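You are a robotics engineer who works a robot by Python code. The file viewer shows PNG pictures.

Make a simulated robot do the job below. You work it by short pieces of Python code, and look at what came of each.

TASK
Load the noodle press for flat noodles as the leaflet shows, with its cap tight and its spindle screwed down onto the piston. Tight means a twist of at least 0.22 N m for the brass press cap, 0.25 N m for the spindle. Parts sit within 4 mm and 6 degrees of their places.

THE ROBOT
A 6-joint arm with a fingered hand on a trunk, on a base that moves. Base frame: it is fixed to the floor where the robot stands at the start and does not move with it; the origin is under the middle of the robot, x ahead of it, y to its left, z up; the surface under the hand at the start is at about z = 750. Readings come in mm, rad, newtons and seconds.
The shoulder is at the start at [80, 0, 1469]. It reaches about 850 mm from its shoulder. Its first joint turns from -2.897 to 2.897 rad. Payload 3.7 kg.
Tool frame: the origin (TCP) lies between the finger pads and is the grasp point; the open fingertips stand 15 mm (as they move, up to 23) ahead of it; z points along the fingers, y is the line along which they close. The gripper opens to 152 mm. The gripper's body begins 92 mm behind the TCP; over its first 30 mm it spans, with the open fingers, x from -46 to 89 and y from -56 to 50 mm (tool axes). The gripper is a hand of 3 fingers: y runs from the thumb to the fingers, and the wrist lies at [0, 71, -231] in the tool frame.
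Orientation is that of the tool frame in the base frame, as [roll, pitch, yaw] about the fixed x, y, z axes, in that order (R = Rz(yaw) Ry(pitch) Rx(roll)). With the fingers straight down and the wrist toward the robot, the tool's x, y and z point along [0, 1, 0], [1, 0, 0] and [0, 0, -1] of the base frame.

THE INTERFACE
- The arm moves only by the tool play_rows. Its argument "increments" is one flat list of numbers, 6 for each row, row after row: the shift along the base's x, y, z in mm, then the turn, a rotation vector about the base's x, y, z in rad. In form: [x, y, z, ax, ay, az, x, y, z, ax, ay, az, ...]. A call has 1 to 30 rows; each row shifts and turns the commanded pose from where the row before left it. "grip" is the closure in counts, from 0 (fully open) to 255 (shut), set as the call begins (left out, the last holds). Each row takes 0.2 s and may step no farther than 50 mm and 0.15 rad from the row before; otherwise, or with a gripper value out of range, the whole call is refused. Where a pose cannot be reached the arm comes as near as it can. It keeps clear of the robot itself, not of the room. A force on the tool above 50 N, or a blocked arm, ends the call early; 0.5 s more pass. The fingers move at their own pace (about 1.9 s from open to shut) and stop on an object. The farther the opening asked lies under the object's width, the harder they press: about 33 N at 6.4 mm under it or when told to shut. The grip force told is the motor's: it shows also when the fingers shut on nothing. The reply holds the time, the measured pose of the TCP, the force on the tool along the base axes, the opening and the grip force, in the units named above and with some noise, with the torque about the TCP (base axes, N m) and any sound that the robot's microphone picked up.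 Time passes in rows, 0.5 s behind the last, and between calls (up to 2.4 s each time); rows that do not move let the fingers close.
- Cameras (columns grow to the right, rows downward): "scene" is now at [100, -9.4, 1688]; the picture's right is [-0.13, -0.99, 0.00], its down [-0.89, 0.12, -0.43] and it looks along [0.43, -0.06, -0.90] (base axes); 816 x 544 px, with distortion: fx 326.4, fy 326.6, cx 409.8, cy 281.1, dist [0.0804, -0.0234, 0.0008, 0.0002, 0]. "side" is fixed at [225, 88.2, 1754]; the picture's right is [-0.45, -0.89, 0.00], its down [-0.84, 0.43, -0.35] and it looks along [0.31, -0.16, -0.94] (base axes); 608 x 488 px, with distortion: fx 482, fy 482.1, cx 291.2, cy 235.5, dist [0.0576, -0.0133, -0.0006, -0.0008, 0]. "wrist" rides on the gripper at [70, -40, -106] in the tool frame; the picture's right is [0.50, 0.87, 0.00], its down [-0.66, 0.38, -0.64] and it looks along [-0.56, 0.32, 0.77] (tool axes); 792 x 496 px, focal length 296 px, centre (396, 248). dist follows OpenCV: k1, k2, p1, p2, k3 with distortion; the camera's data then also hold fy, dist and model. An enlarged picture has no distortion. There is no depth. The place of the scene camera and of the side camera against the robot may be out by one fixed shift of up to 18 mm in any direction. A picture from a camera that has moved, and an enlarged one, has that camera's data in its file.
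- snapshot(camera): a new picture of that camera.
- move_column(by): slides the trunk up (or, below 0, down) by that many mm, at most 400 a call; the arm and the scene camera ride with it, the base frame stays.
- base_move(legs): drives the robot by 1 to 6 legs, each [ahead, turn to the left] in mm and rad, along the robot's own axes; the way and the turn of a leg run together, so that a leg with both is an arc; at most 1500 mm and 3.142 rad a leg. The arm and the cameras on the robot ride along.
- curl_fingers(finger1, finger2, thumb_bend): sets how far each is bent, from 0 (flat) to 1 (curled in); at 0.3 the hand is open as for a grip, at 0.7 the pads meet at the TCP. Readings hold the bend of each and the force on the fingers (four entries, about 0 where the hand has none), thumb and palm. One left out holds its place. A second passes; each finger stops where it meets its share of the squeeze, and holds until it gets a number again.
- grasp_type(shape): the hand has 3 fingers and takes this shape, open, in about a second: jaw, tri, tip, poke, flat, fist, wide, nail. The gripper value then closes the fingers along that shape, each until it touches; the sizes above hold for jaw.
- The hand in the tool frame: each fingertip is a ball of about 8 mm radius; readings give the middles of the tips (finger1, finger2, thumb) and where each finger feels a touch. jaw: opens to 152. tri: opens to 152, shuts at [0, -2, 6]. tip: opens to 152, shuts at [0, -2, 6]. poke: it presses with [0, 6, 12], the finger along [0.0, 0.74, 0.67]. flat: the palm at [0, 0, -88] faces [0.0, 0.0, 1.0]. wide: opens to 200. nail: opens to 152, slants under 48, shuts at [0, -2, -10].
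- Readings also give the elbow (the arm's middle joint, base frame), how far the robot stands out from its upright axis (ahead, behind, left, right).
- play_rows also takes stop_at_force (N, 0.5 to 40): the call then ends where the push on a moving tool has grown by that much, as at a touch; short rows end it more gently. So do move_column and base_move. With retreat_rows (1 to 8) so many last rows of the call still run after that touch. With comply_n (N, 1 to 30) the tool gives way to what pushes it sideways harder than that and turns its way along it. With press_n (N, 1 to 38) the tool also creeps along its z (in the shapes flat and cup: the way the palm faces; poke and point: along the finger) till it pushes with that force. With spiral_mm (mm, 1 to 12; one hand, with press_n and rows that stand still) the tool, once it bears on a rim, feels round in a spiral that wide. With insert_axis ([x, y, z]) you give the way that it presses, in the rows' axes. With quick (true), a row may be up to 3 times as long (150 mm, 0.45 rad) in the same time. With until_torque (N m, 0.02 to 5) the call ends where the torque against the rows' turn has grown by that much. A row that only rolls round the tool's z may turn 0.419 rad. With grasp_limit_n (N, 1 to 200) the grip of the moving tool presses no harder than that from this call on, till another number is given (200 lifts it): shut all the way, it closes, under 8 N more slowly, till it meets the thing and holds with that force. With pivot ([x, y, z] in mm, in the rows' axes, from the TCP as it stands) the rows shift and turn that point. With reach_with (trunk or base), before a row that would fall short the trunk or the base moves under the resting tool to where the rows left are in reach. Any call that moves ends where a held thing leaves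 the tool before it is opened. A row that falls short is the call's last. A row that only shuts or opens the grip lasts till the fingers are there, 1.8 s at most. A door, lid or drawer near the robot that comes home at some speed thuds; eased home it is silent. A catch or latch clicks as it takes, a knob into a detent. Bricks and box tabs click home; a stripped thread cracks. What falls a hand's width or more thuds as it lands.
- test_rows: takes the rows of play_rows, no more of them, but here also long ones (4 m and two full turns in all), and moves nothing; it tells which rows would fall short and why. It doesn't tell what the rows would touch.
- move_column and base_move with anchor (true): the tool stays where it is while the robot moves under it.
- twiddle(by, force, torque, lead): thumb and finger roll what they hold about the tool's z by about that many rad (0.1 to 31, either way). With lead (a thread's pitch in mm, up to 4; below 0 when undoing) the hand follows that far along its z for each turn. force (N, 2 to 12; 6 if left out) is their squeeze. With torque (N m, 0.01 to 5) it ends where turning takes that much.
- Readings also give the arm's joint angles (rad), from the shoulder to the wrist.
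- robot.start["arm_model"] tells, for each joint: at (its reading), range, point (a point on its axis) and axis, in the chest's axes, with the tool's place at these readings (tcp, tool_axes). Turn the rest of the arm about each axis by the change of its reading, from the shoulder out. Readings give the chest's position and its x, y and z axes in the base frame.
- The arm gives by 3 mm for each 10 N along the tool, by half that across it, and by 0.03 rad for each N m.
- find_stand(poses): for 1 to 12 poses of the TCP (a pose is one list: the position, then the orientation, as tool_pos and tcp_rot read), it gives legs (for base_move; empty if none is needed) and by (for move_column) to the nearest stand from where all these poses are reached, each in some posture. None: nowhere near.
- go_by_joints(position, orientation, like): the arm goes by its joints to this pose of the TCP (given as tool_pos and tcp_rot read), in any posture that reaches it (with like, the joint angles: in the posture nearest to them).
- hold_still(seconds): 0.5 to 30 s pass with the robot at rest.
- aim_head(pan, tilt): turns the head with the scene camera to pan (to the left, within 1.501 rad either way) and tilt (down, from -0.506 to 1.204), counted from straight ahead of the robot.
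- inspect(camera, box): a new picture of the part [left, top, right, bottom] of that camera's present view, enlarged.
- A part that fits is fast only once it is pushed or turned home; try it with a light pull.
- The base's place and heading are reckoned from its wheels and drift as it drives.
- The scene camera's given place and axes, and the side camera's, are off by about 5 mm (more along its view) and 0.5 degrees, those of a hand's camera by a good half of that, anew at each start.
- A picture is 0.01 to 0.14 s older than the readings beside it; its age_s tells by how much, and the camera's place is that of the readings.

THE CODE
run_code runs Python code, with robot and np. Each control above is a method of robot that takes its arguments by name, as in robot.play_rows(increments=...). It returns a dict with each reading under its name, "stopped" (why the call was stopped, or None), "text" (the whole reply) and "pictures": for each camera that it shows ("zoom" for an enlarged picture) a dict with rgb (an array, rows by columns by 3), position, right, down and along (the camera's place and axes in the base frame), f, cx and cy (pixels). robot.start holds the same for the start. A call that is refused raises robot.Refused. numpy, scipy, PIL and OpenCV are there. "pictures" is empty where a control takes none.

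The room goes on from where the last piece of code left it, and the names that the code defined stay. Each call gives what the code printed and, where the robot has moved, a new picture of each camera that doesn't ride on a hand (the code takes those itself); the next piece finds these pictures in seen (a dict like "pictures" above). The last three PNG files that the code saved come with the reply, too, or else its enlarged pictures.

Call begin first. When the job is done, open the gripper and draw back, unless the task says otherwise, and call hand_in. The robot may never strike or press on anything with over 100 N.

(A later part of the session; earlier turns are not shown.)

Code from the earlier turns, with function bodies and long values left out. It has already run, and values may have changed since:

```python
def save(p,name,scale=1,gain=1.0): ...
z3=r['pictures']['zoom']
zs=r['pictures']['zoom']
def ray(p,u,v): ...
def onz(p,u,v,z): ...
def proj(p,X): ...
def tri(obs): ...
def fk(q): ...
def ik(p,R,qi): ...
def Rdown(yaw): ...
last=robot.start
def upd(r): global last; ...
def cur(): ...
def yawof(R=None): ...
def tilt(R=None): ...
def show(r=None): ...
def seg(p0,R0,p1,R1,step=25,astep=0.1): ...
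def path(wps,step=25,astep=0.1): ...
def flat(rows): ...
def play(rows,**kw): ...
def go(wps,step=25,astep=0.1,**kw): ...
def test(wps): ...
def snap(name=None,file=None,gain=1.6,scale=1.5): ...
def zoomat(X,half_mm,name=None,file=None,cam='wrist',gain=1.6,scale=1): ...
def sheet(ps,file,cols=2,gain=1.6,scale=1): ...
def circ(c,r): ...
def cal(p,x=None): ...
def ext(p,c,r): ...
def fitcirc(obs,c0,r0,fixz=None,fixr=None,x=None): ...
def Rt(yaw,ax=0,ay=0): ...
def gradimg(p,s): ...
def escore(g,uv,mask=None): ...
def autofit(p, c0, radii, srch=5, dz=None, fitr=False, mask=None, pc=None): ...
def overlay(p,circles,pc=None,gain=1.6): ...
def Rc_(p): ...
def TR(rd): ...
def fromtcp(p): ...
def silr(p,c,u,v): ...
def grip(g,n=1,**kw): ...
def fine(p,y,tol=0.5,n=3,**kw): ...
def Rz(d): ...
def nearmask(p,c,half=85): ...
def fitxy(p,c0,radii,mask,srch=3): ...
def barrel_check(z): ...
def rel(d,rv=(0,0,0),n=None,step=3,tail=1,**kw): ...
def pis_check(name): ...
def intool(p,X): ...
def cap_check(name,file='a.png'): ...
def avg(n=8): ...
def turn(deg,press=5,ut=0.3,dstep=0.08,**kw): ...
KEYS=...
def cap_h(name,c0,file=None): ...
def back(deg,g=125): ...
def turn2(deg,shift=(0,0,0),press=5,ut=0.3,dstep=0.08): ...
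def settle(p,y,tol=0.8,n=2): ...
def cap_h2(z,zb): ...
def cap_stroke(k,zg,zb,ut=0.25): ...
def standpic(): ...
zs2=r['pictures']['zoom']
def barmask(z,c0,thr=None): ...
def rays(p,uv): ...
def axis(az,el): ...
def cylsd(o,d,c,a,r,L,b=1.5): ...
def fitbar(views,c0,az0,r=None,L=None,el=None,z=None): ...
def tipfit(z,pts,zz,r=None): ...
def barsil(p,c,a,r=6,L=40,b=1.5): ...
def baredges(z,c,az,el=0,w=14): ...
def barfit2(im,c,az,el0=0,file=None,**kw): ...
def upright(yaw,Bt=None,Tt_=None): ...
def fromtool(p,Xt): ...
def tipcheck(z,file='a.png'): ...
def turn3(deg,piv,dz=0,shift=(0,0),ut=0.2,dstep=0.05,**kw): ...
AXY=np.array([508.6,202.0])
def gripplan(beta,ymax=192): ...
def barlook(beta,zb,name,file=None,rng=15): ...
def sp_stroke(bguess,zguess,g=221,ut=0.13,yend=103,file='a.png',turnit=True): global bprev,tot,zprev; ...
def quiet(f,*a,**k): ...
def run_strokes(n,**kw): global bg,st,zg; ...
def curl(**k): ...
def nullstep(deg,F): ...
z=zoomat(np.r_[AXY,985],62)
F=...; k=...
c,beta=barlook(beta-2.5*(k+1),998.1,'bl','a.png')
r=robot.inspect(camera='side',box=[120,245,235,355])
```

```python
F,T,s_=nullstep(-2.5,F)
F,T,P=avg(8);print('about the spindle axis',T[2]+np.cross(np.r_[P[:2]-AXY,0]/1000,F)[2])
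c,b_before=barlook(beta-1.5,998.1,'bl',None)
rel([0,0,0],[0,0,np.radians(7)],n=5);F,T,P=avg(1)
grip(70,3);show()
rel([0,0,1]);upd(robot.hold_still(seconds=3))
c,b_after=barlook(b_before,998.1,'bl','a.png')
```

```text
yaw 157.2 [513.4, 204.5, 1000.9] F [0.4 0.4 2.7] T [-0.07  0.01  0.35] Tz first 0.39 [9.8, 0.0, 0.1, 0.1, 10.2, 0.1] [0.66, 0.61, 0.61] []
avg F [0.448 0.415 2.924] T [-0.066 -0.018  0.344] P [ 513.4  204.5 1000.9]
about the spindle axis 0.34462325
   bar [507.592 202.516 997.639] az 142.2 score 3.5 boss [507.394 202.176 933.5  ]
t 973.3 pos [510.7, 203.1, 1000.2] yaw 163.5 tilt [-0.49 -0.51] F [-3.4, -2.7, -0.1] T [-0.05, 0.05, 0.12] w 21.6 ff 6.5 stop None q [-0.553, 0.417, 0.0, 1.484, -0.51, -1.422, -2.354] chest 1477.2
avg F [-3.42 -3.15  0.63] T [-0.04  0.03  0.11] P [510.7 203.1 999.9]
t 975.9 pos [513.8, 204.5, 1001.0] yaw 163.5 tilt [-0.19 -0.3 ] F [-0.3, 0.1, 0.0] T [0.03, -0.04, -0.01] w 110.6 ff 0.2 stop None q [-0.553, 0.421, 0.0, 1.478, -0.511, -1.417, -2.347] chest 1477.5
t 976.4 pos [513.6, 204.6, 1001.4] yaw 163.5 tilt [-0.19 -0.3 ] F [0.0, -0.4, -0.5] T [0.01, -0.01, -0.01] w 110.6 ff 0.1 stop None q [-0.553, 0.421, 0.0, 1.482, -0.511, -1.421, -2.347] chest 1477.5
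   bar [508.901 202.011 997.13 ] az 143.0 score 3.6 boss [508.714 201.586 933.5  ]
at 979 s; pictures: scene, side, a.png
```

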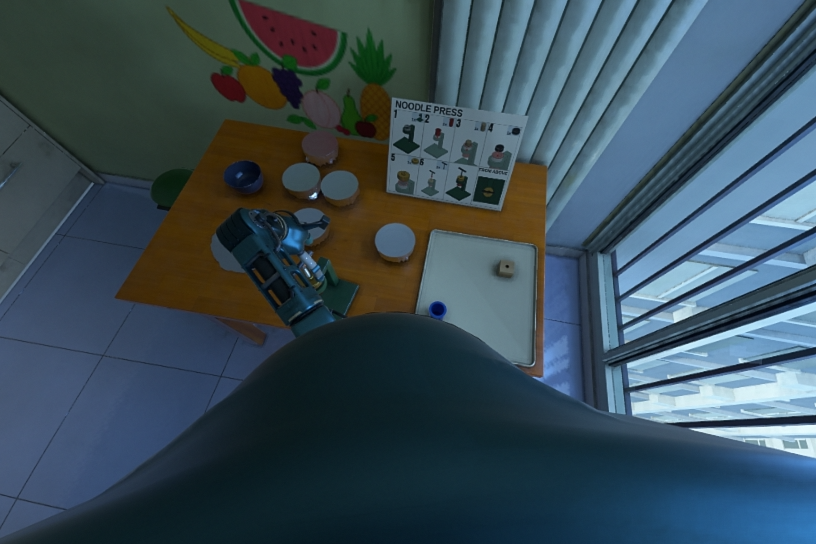

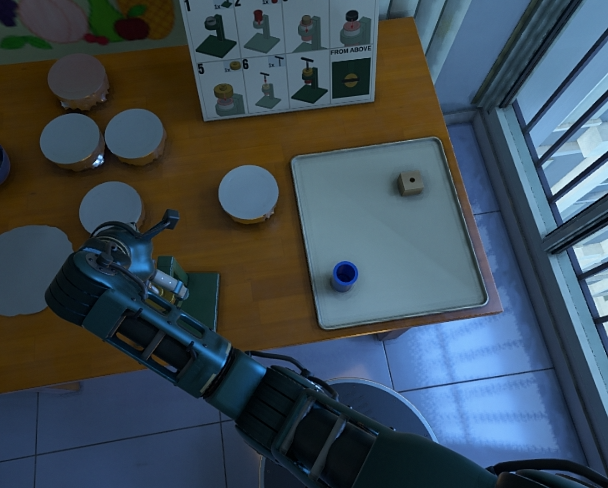

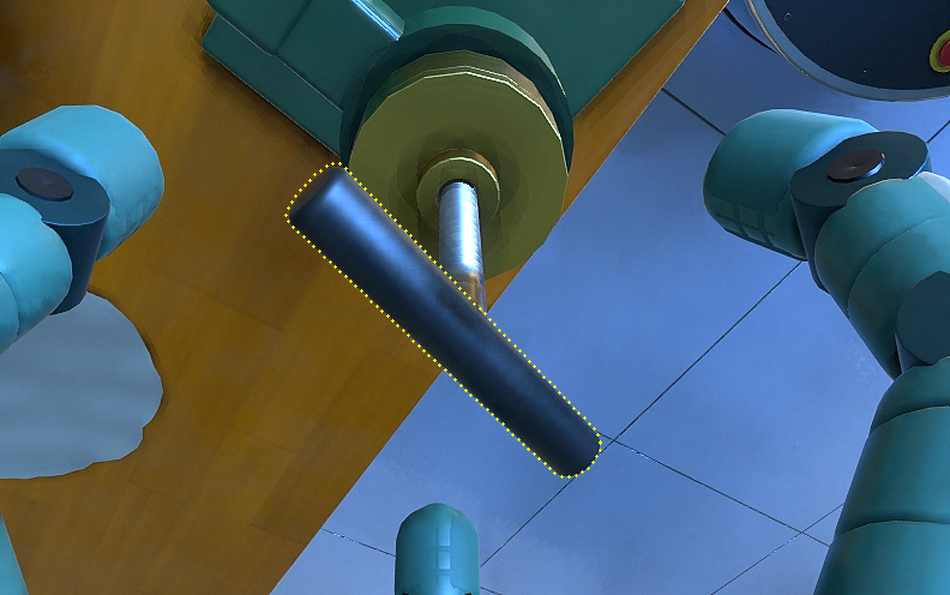

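```python
wps=[((512,204,1050),163),((440,40,1050),140)]
test(wps);go(wps,step=15)
grip(0,3)
upd(robot.hold_still(seconds=5))
zw=zoomat(np.r_[AXY,900],150,'fin');save(zw,'a.png',1.4,1.9)
go([((400,-20,1030),130)],step=15);upd(robot.hold_still(seconds=5))
r=robot.inspect(camera='side',box=[120,245,235,355]);z3_=r['pictures']['zoom']
r=robot.inspect(camera='scene',box=[270,240,370,330]);z4_=r['pictures']['zoom']
sheet([zs2,z3_,z4_],'b.png',gain=2)
r=robot.inspect(camera='side',box=[290,130,500,330]);sheet([z3,r['pictures']['zoom']],'c.png',gain=1.5)
```

```text
every row is in reach
fingertips at the last pose, as now bent (base frame): [[381.0, 18.0, 1044.0], [450.0, 103.0, 1044.0], [488.0, -1.0, 1043.0]]
t 983.2 pos [439.3, 40.1, 1050.3] yaw 139.9 tilt [0.36 0.29] F [0.1, -0.2, 1.0] T [0.02, 0.03, 0.02] w 110.6 ff 0.0 stop None q [-0.269, 0.159, 0.0, 2.082, -0.565, -1.758, -2.421] chest 1477.5
t 991.4 pos [400.1, -20.9, 1029.0] yaw 129.6 tilt [-0.13 -0.3 ] F [-0.1, 0.2, 0.6] T [-0.01, 0.02, 0.0] w 152.1 ff 0.0 stop None q [-0.126, 0.026, 0.0, 2.164, -0.586, -1.737, -2.374] chest 1477.5
at 996 s; pictures: scene, side, a.png, b.png, c.png
```

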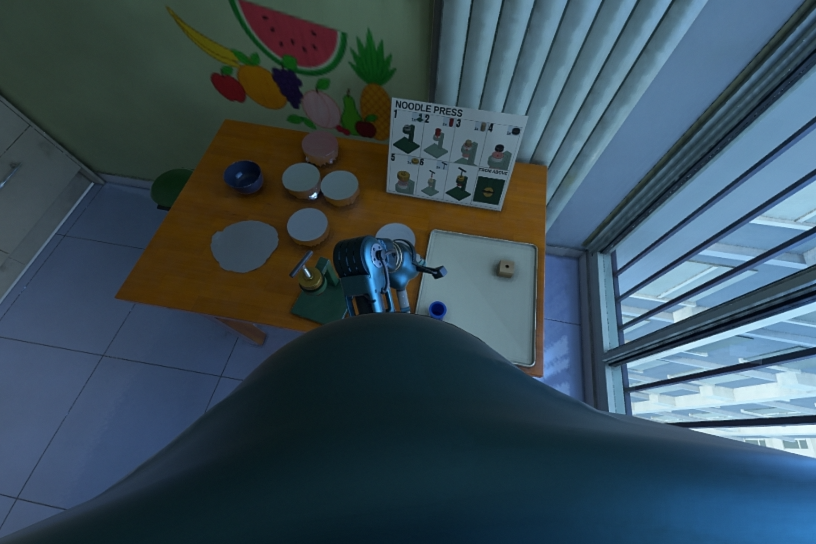

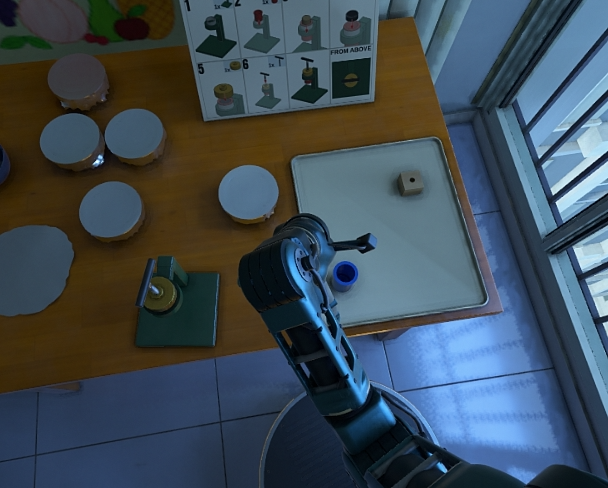

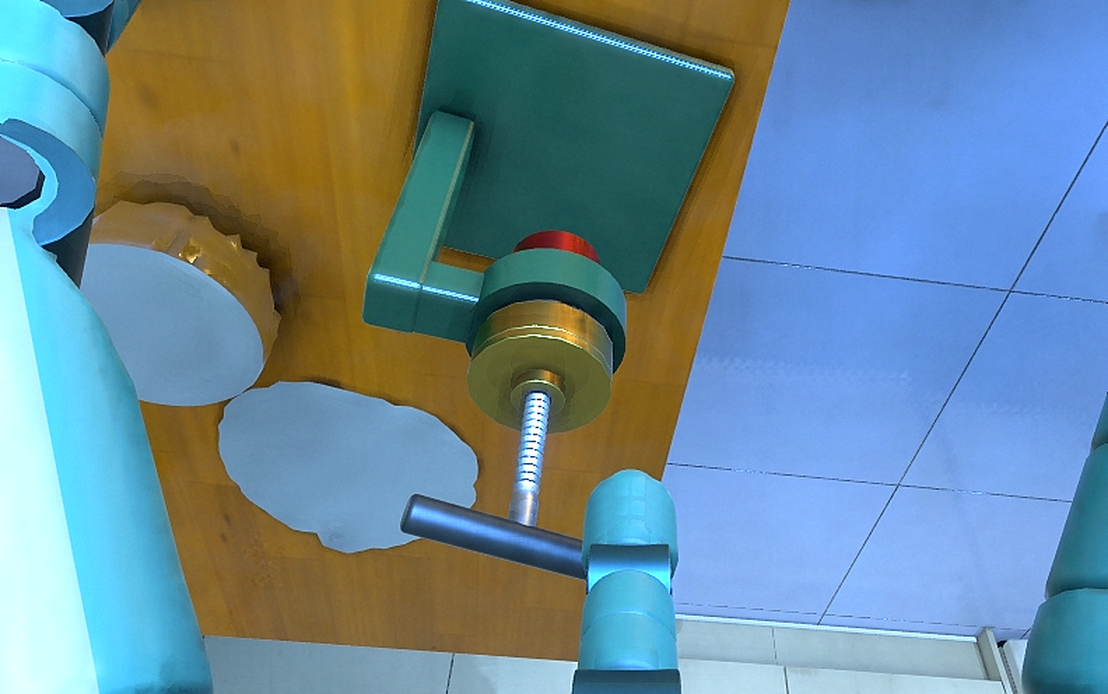

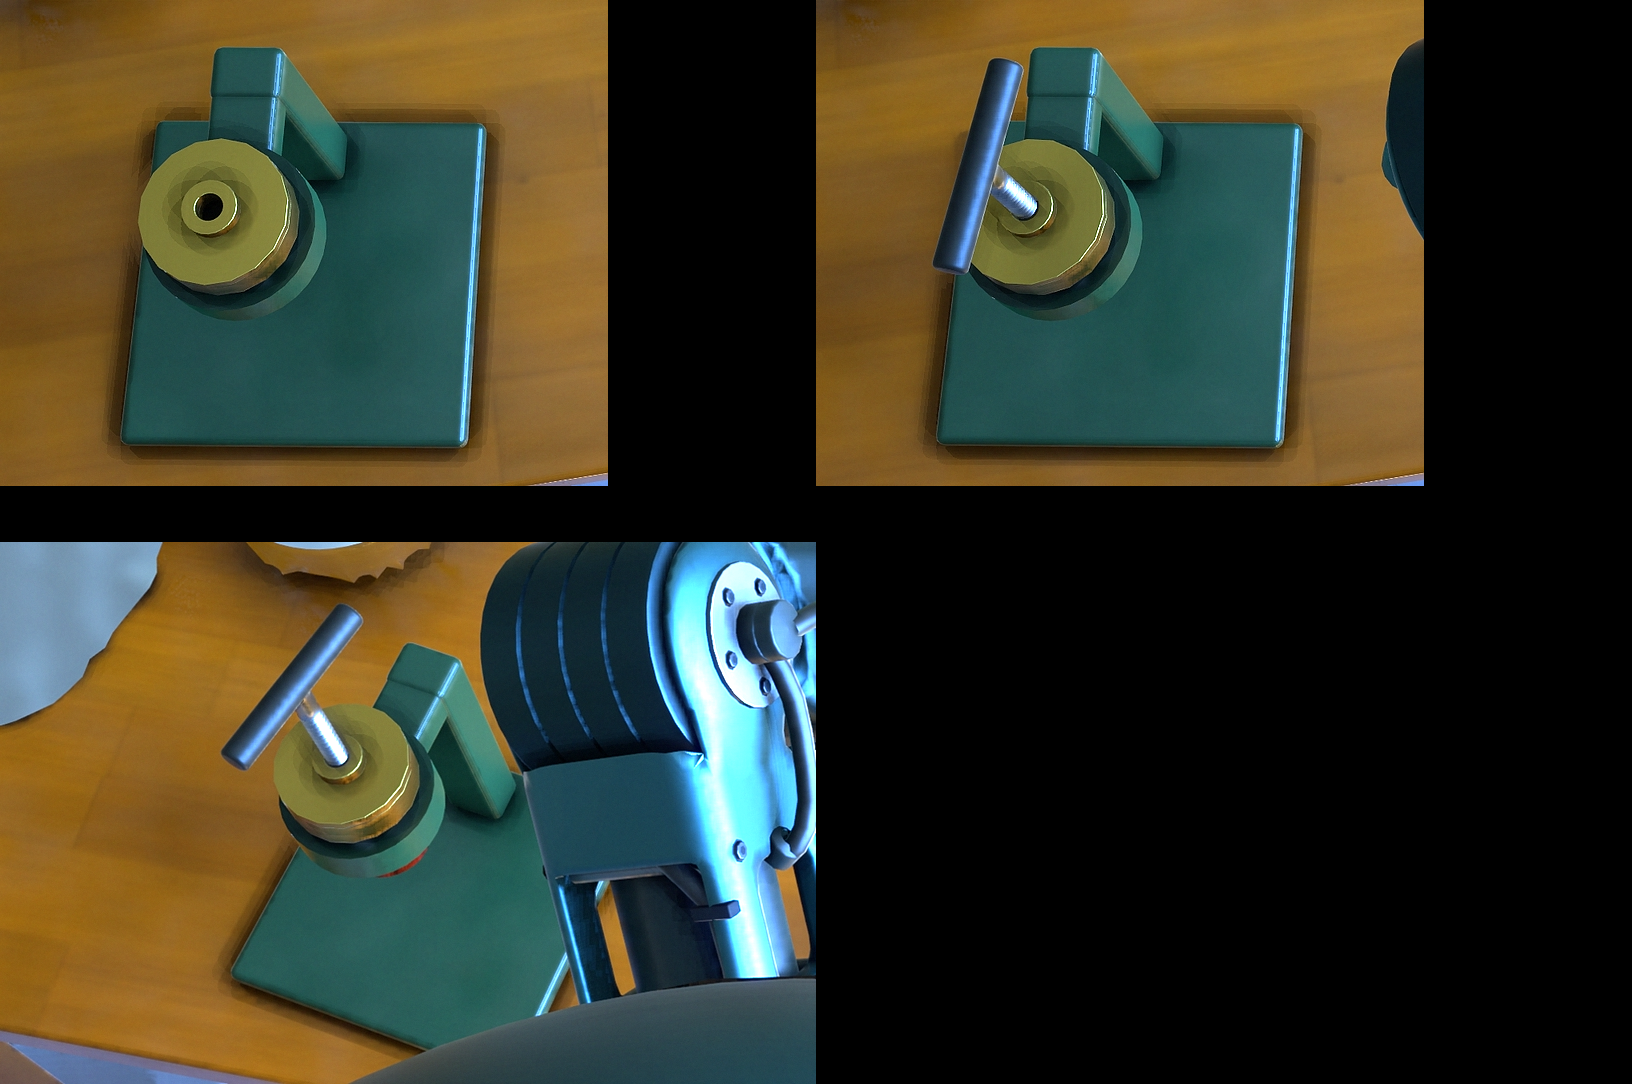

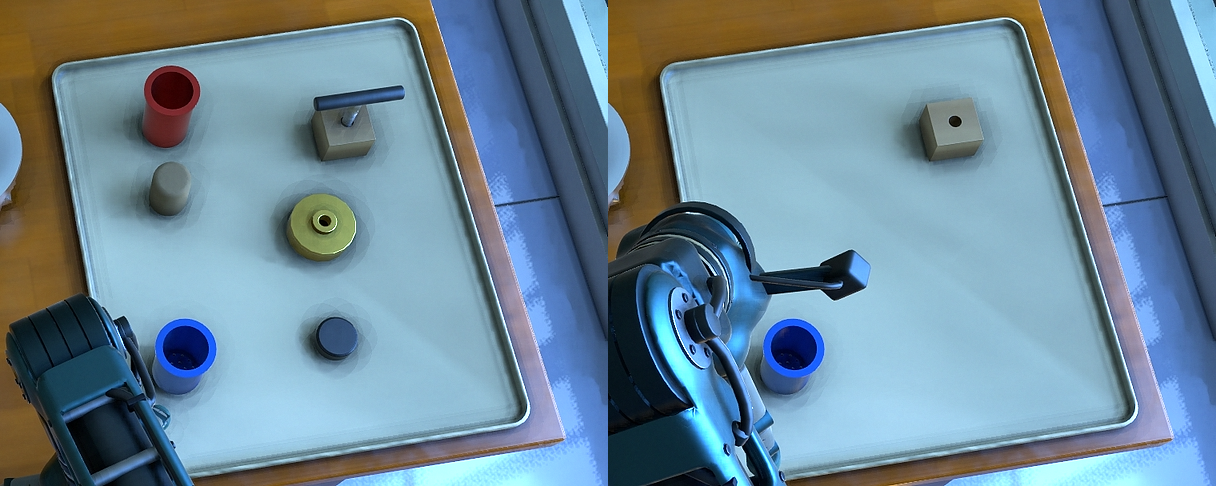

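Request:
hand_in()

```text
Handed in.
```

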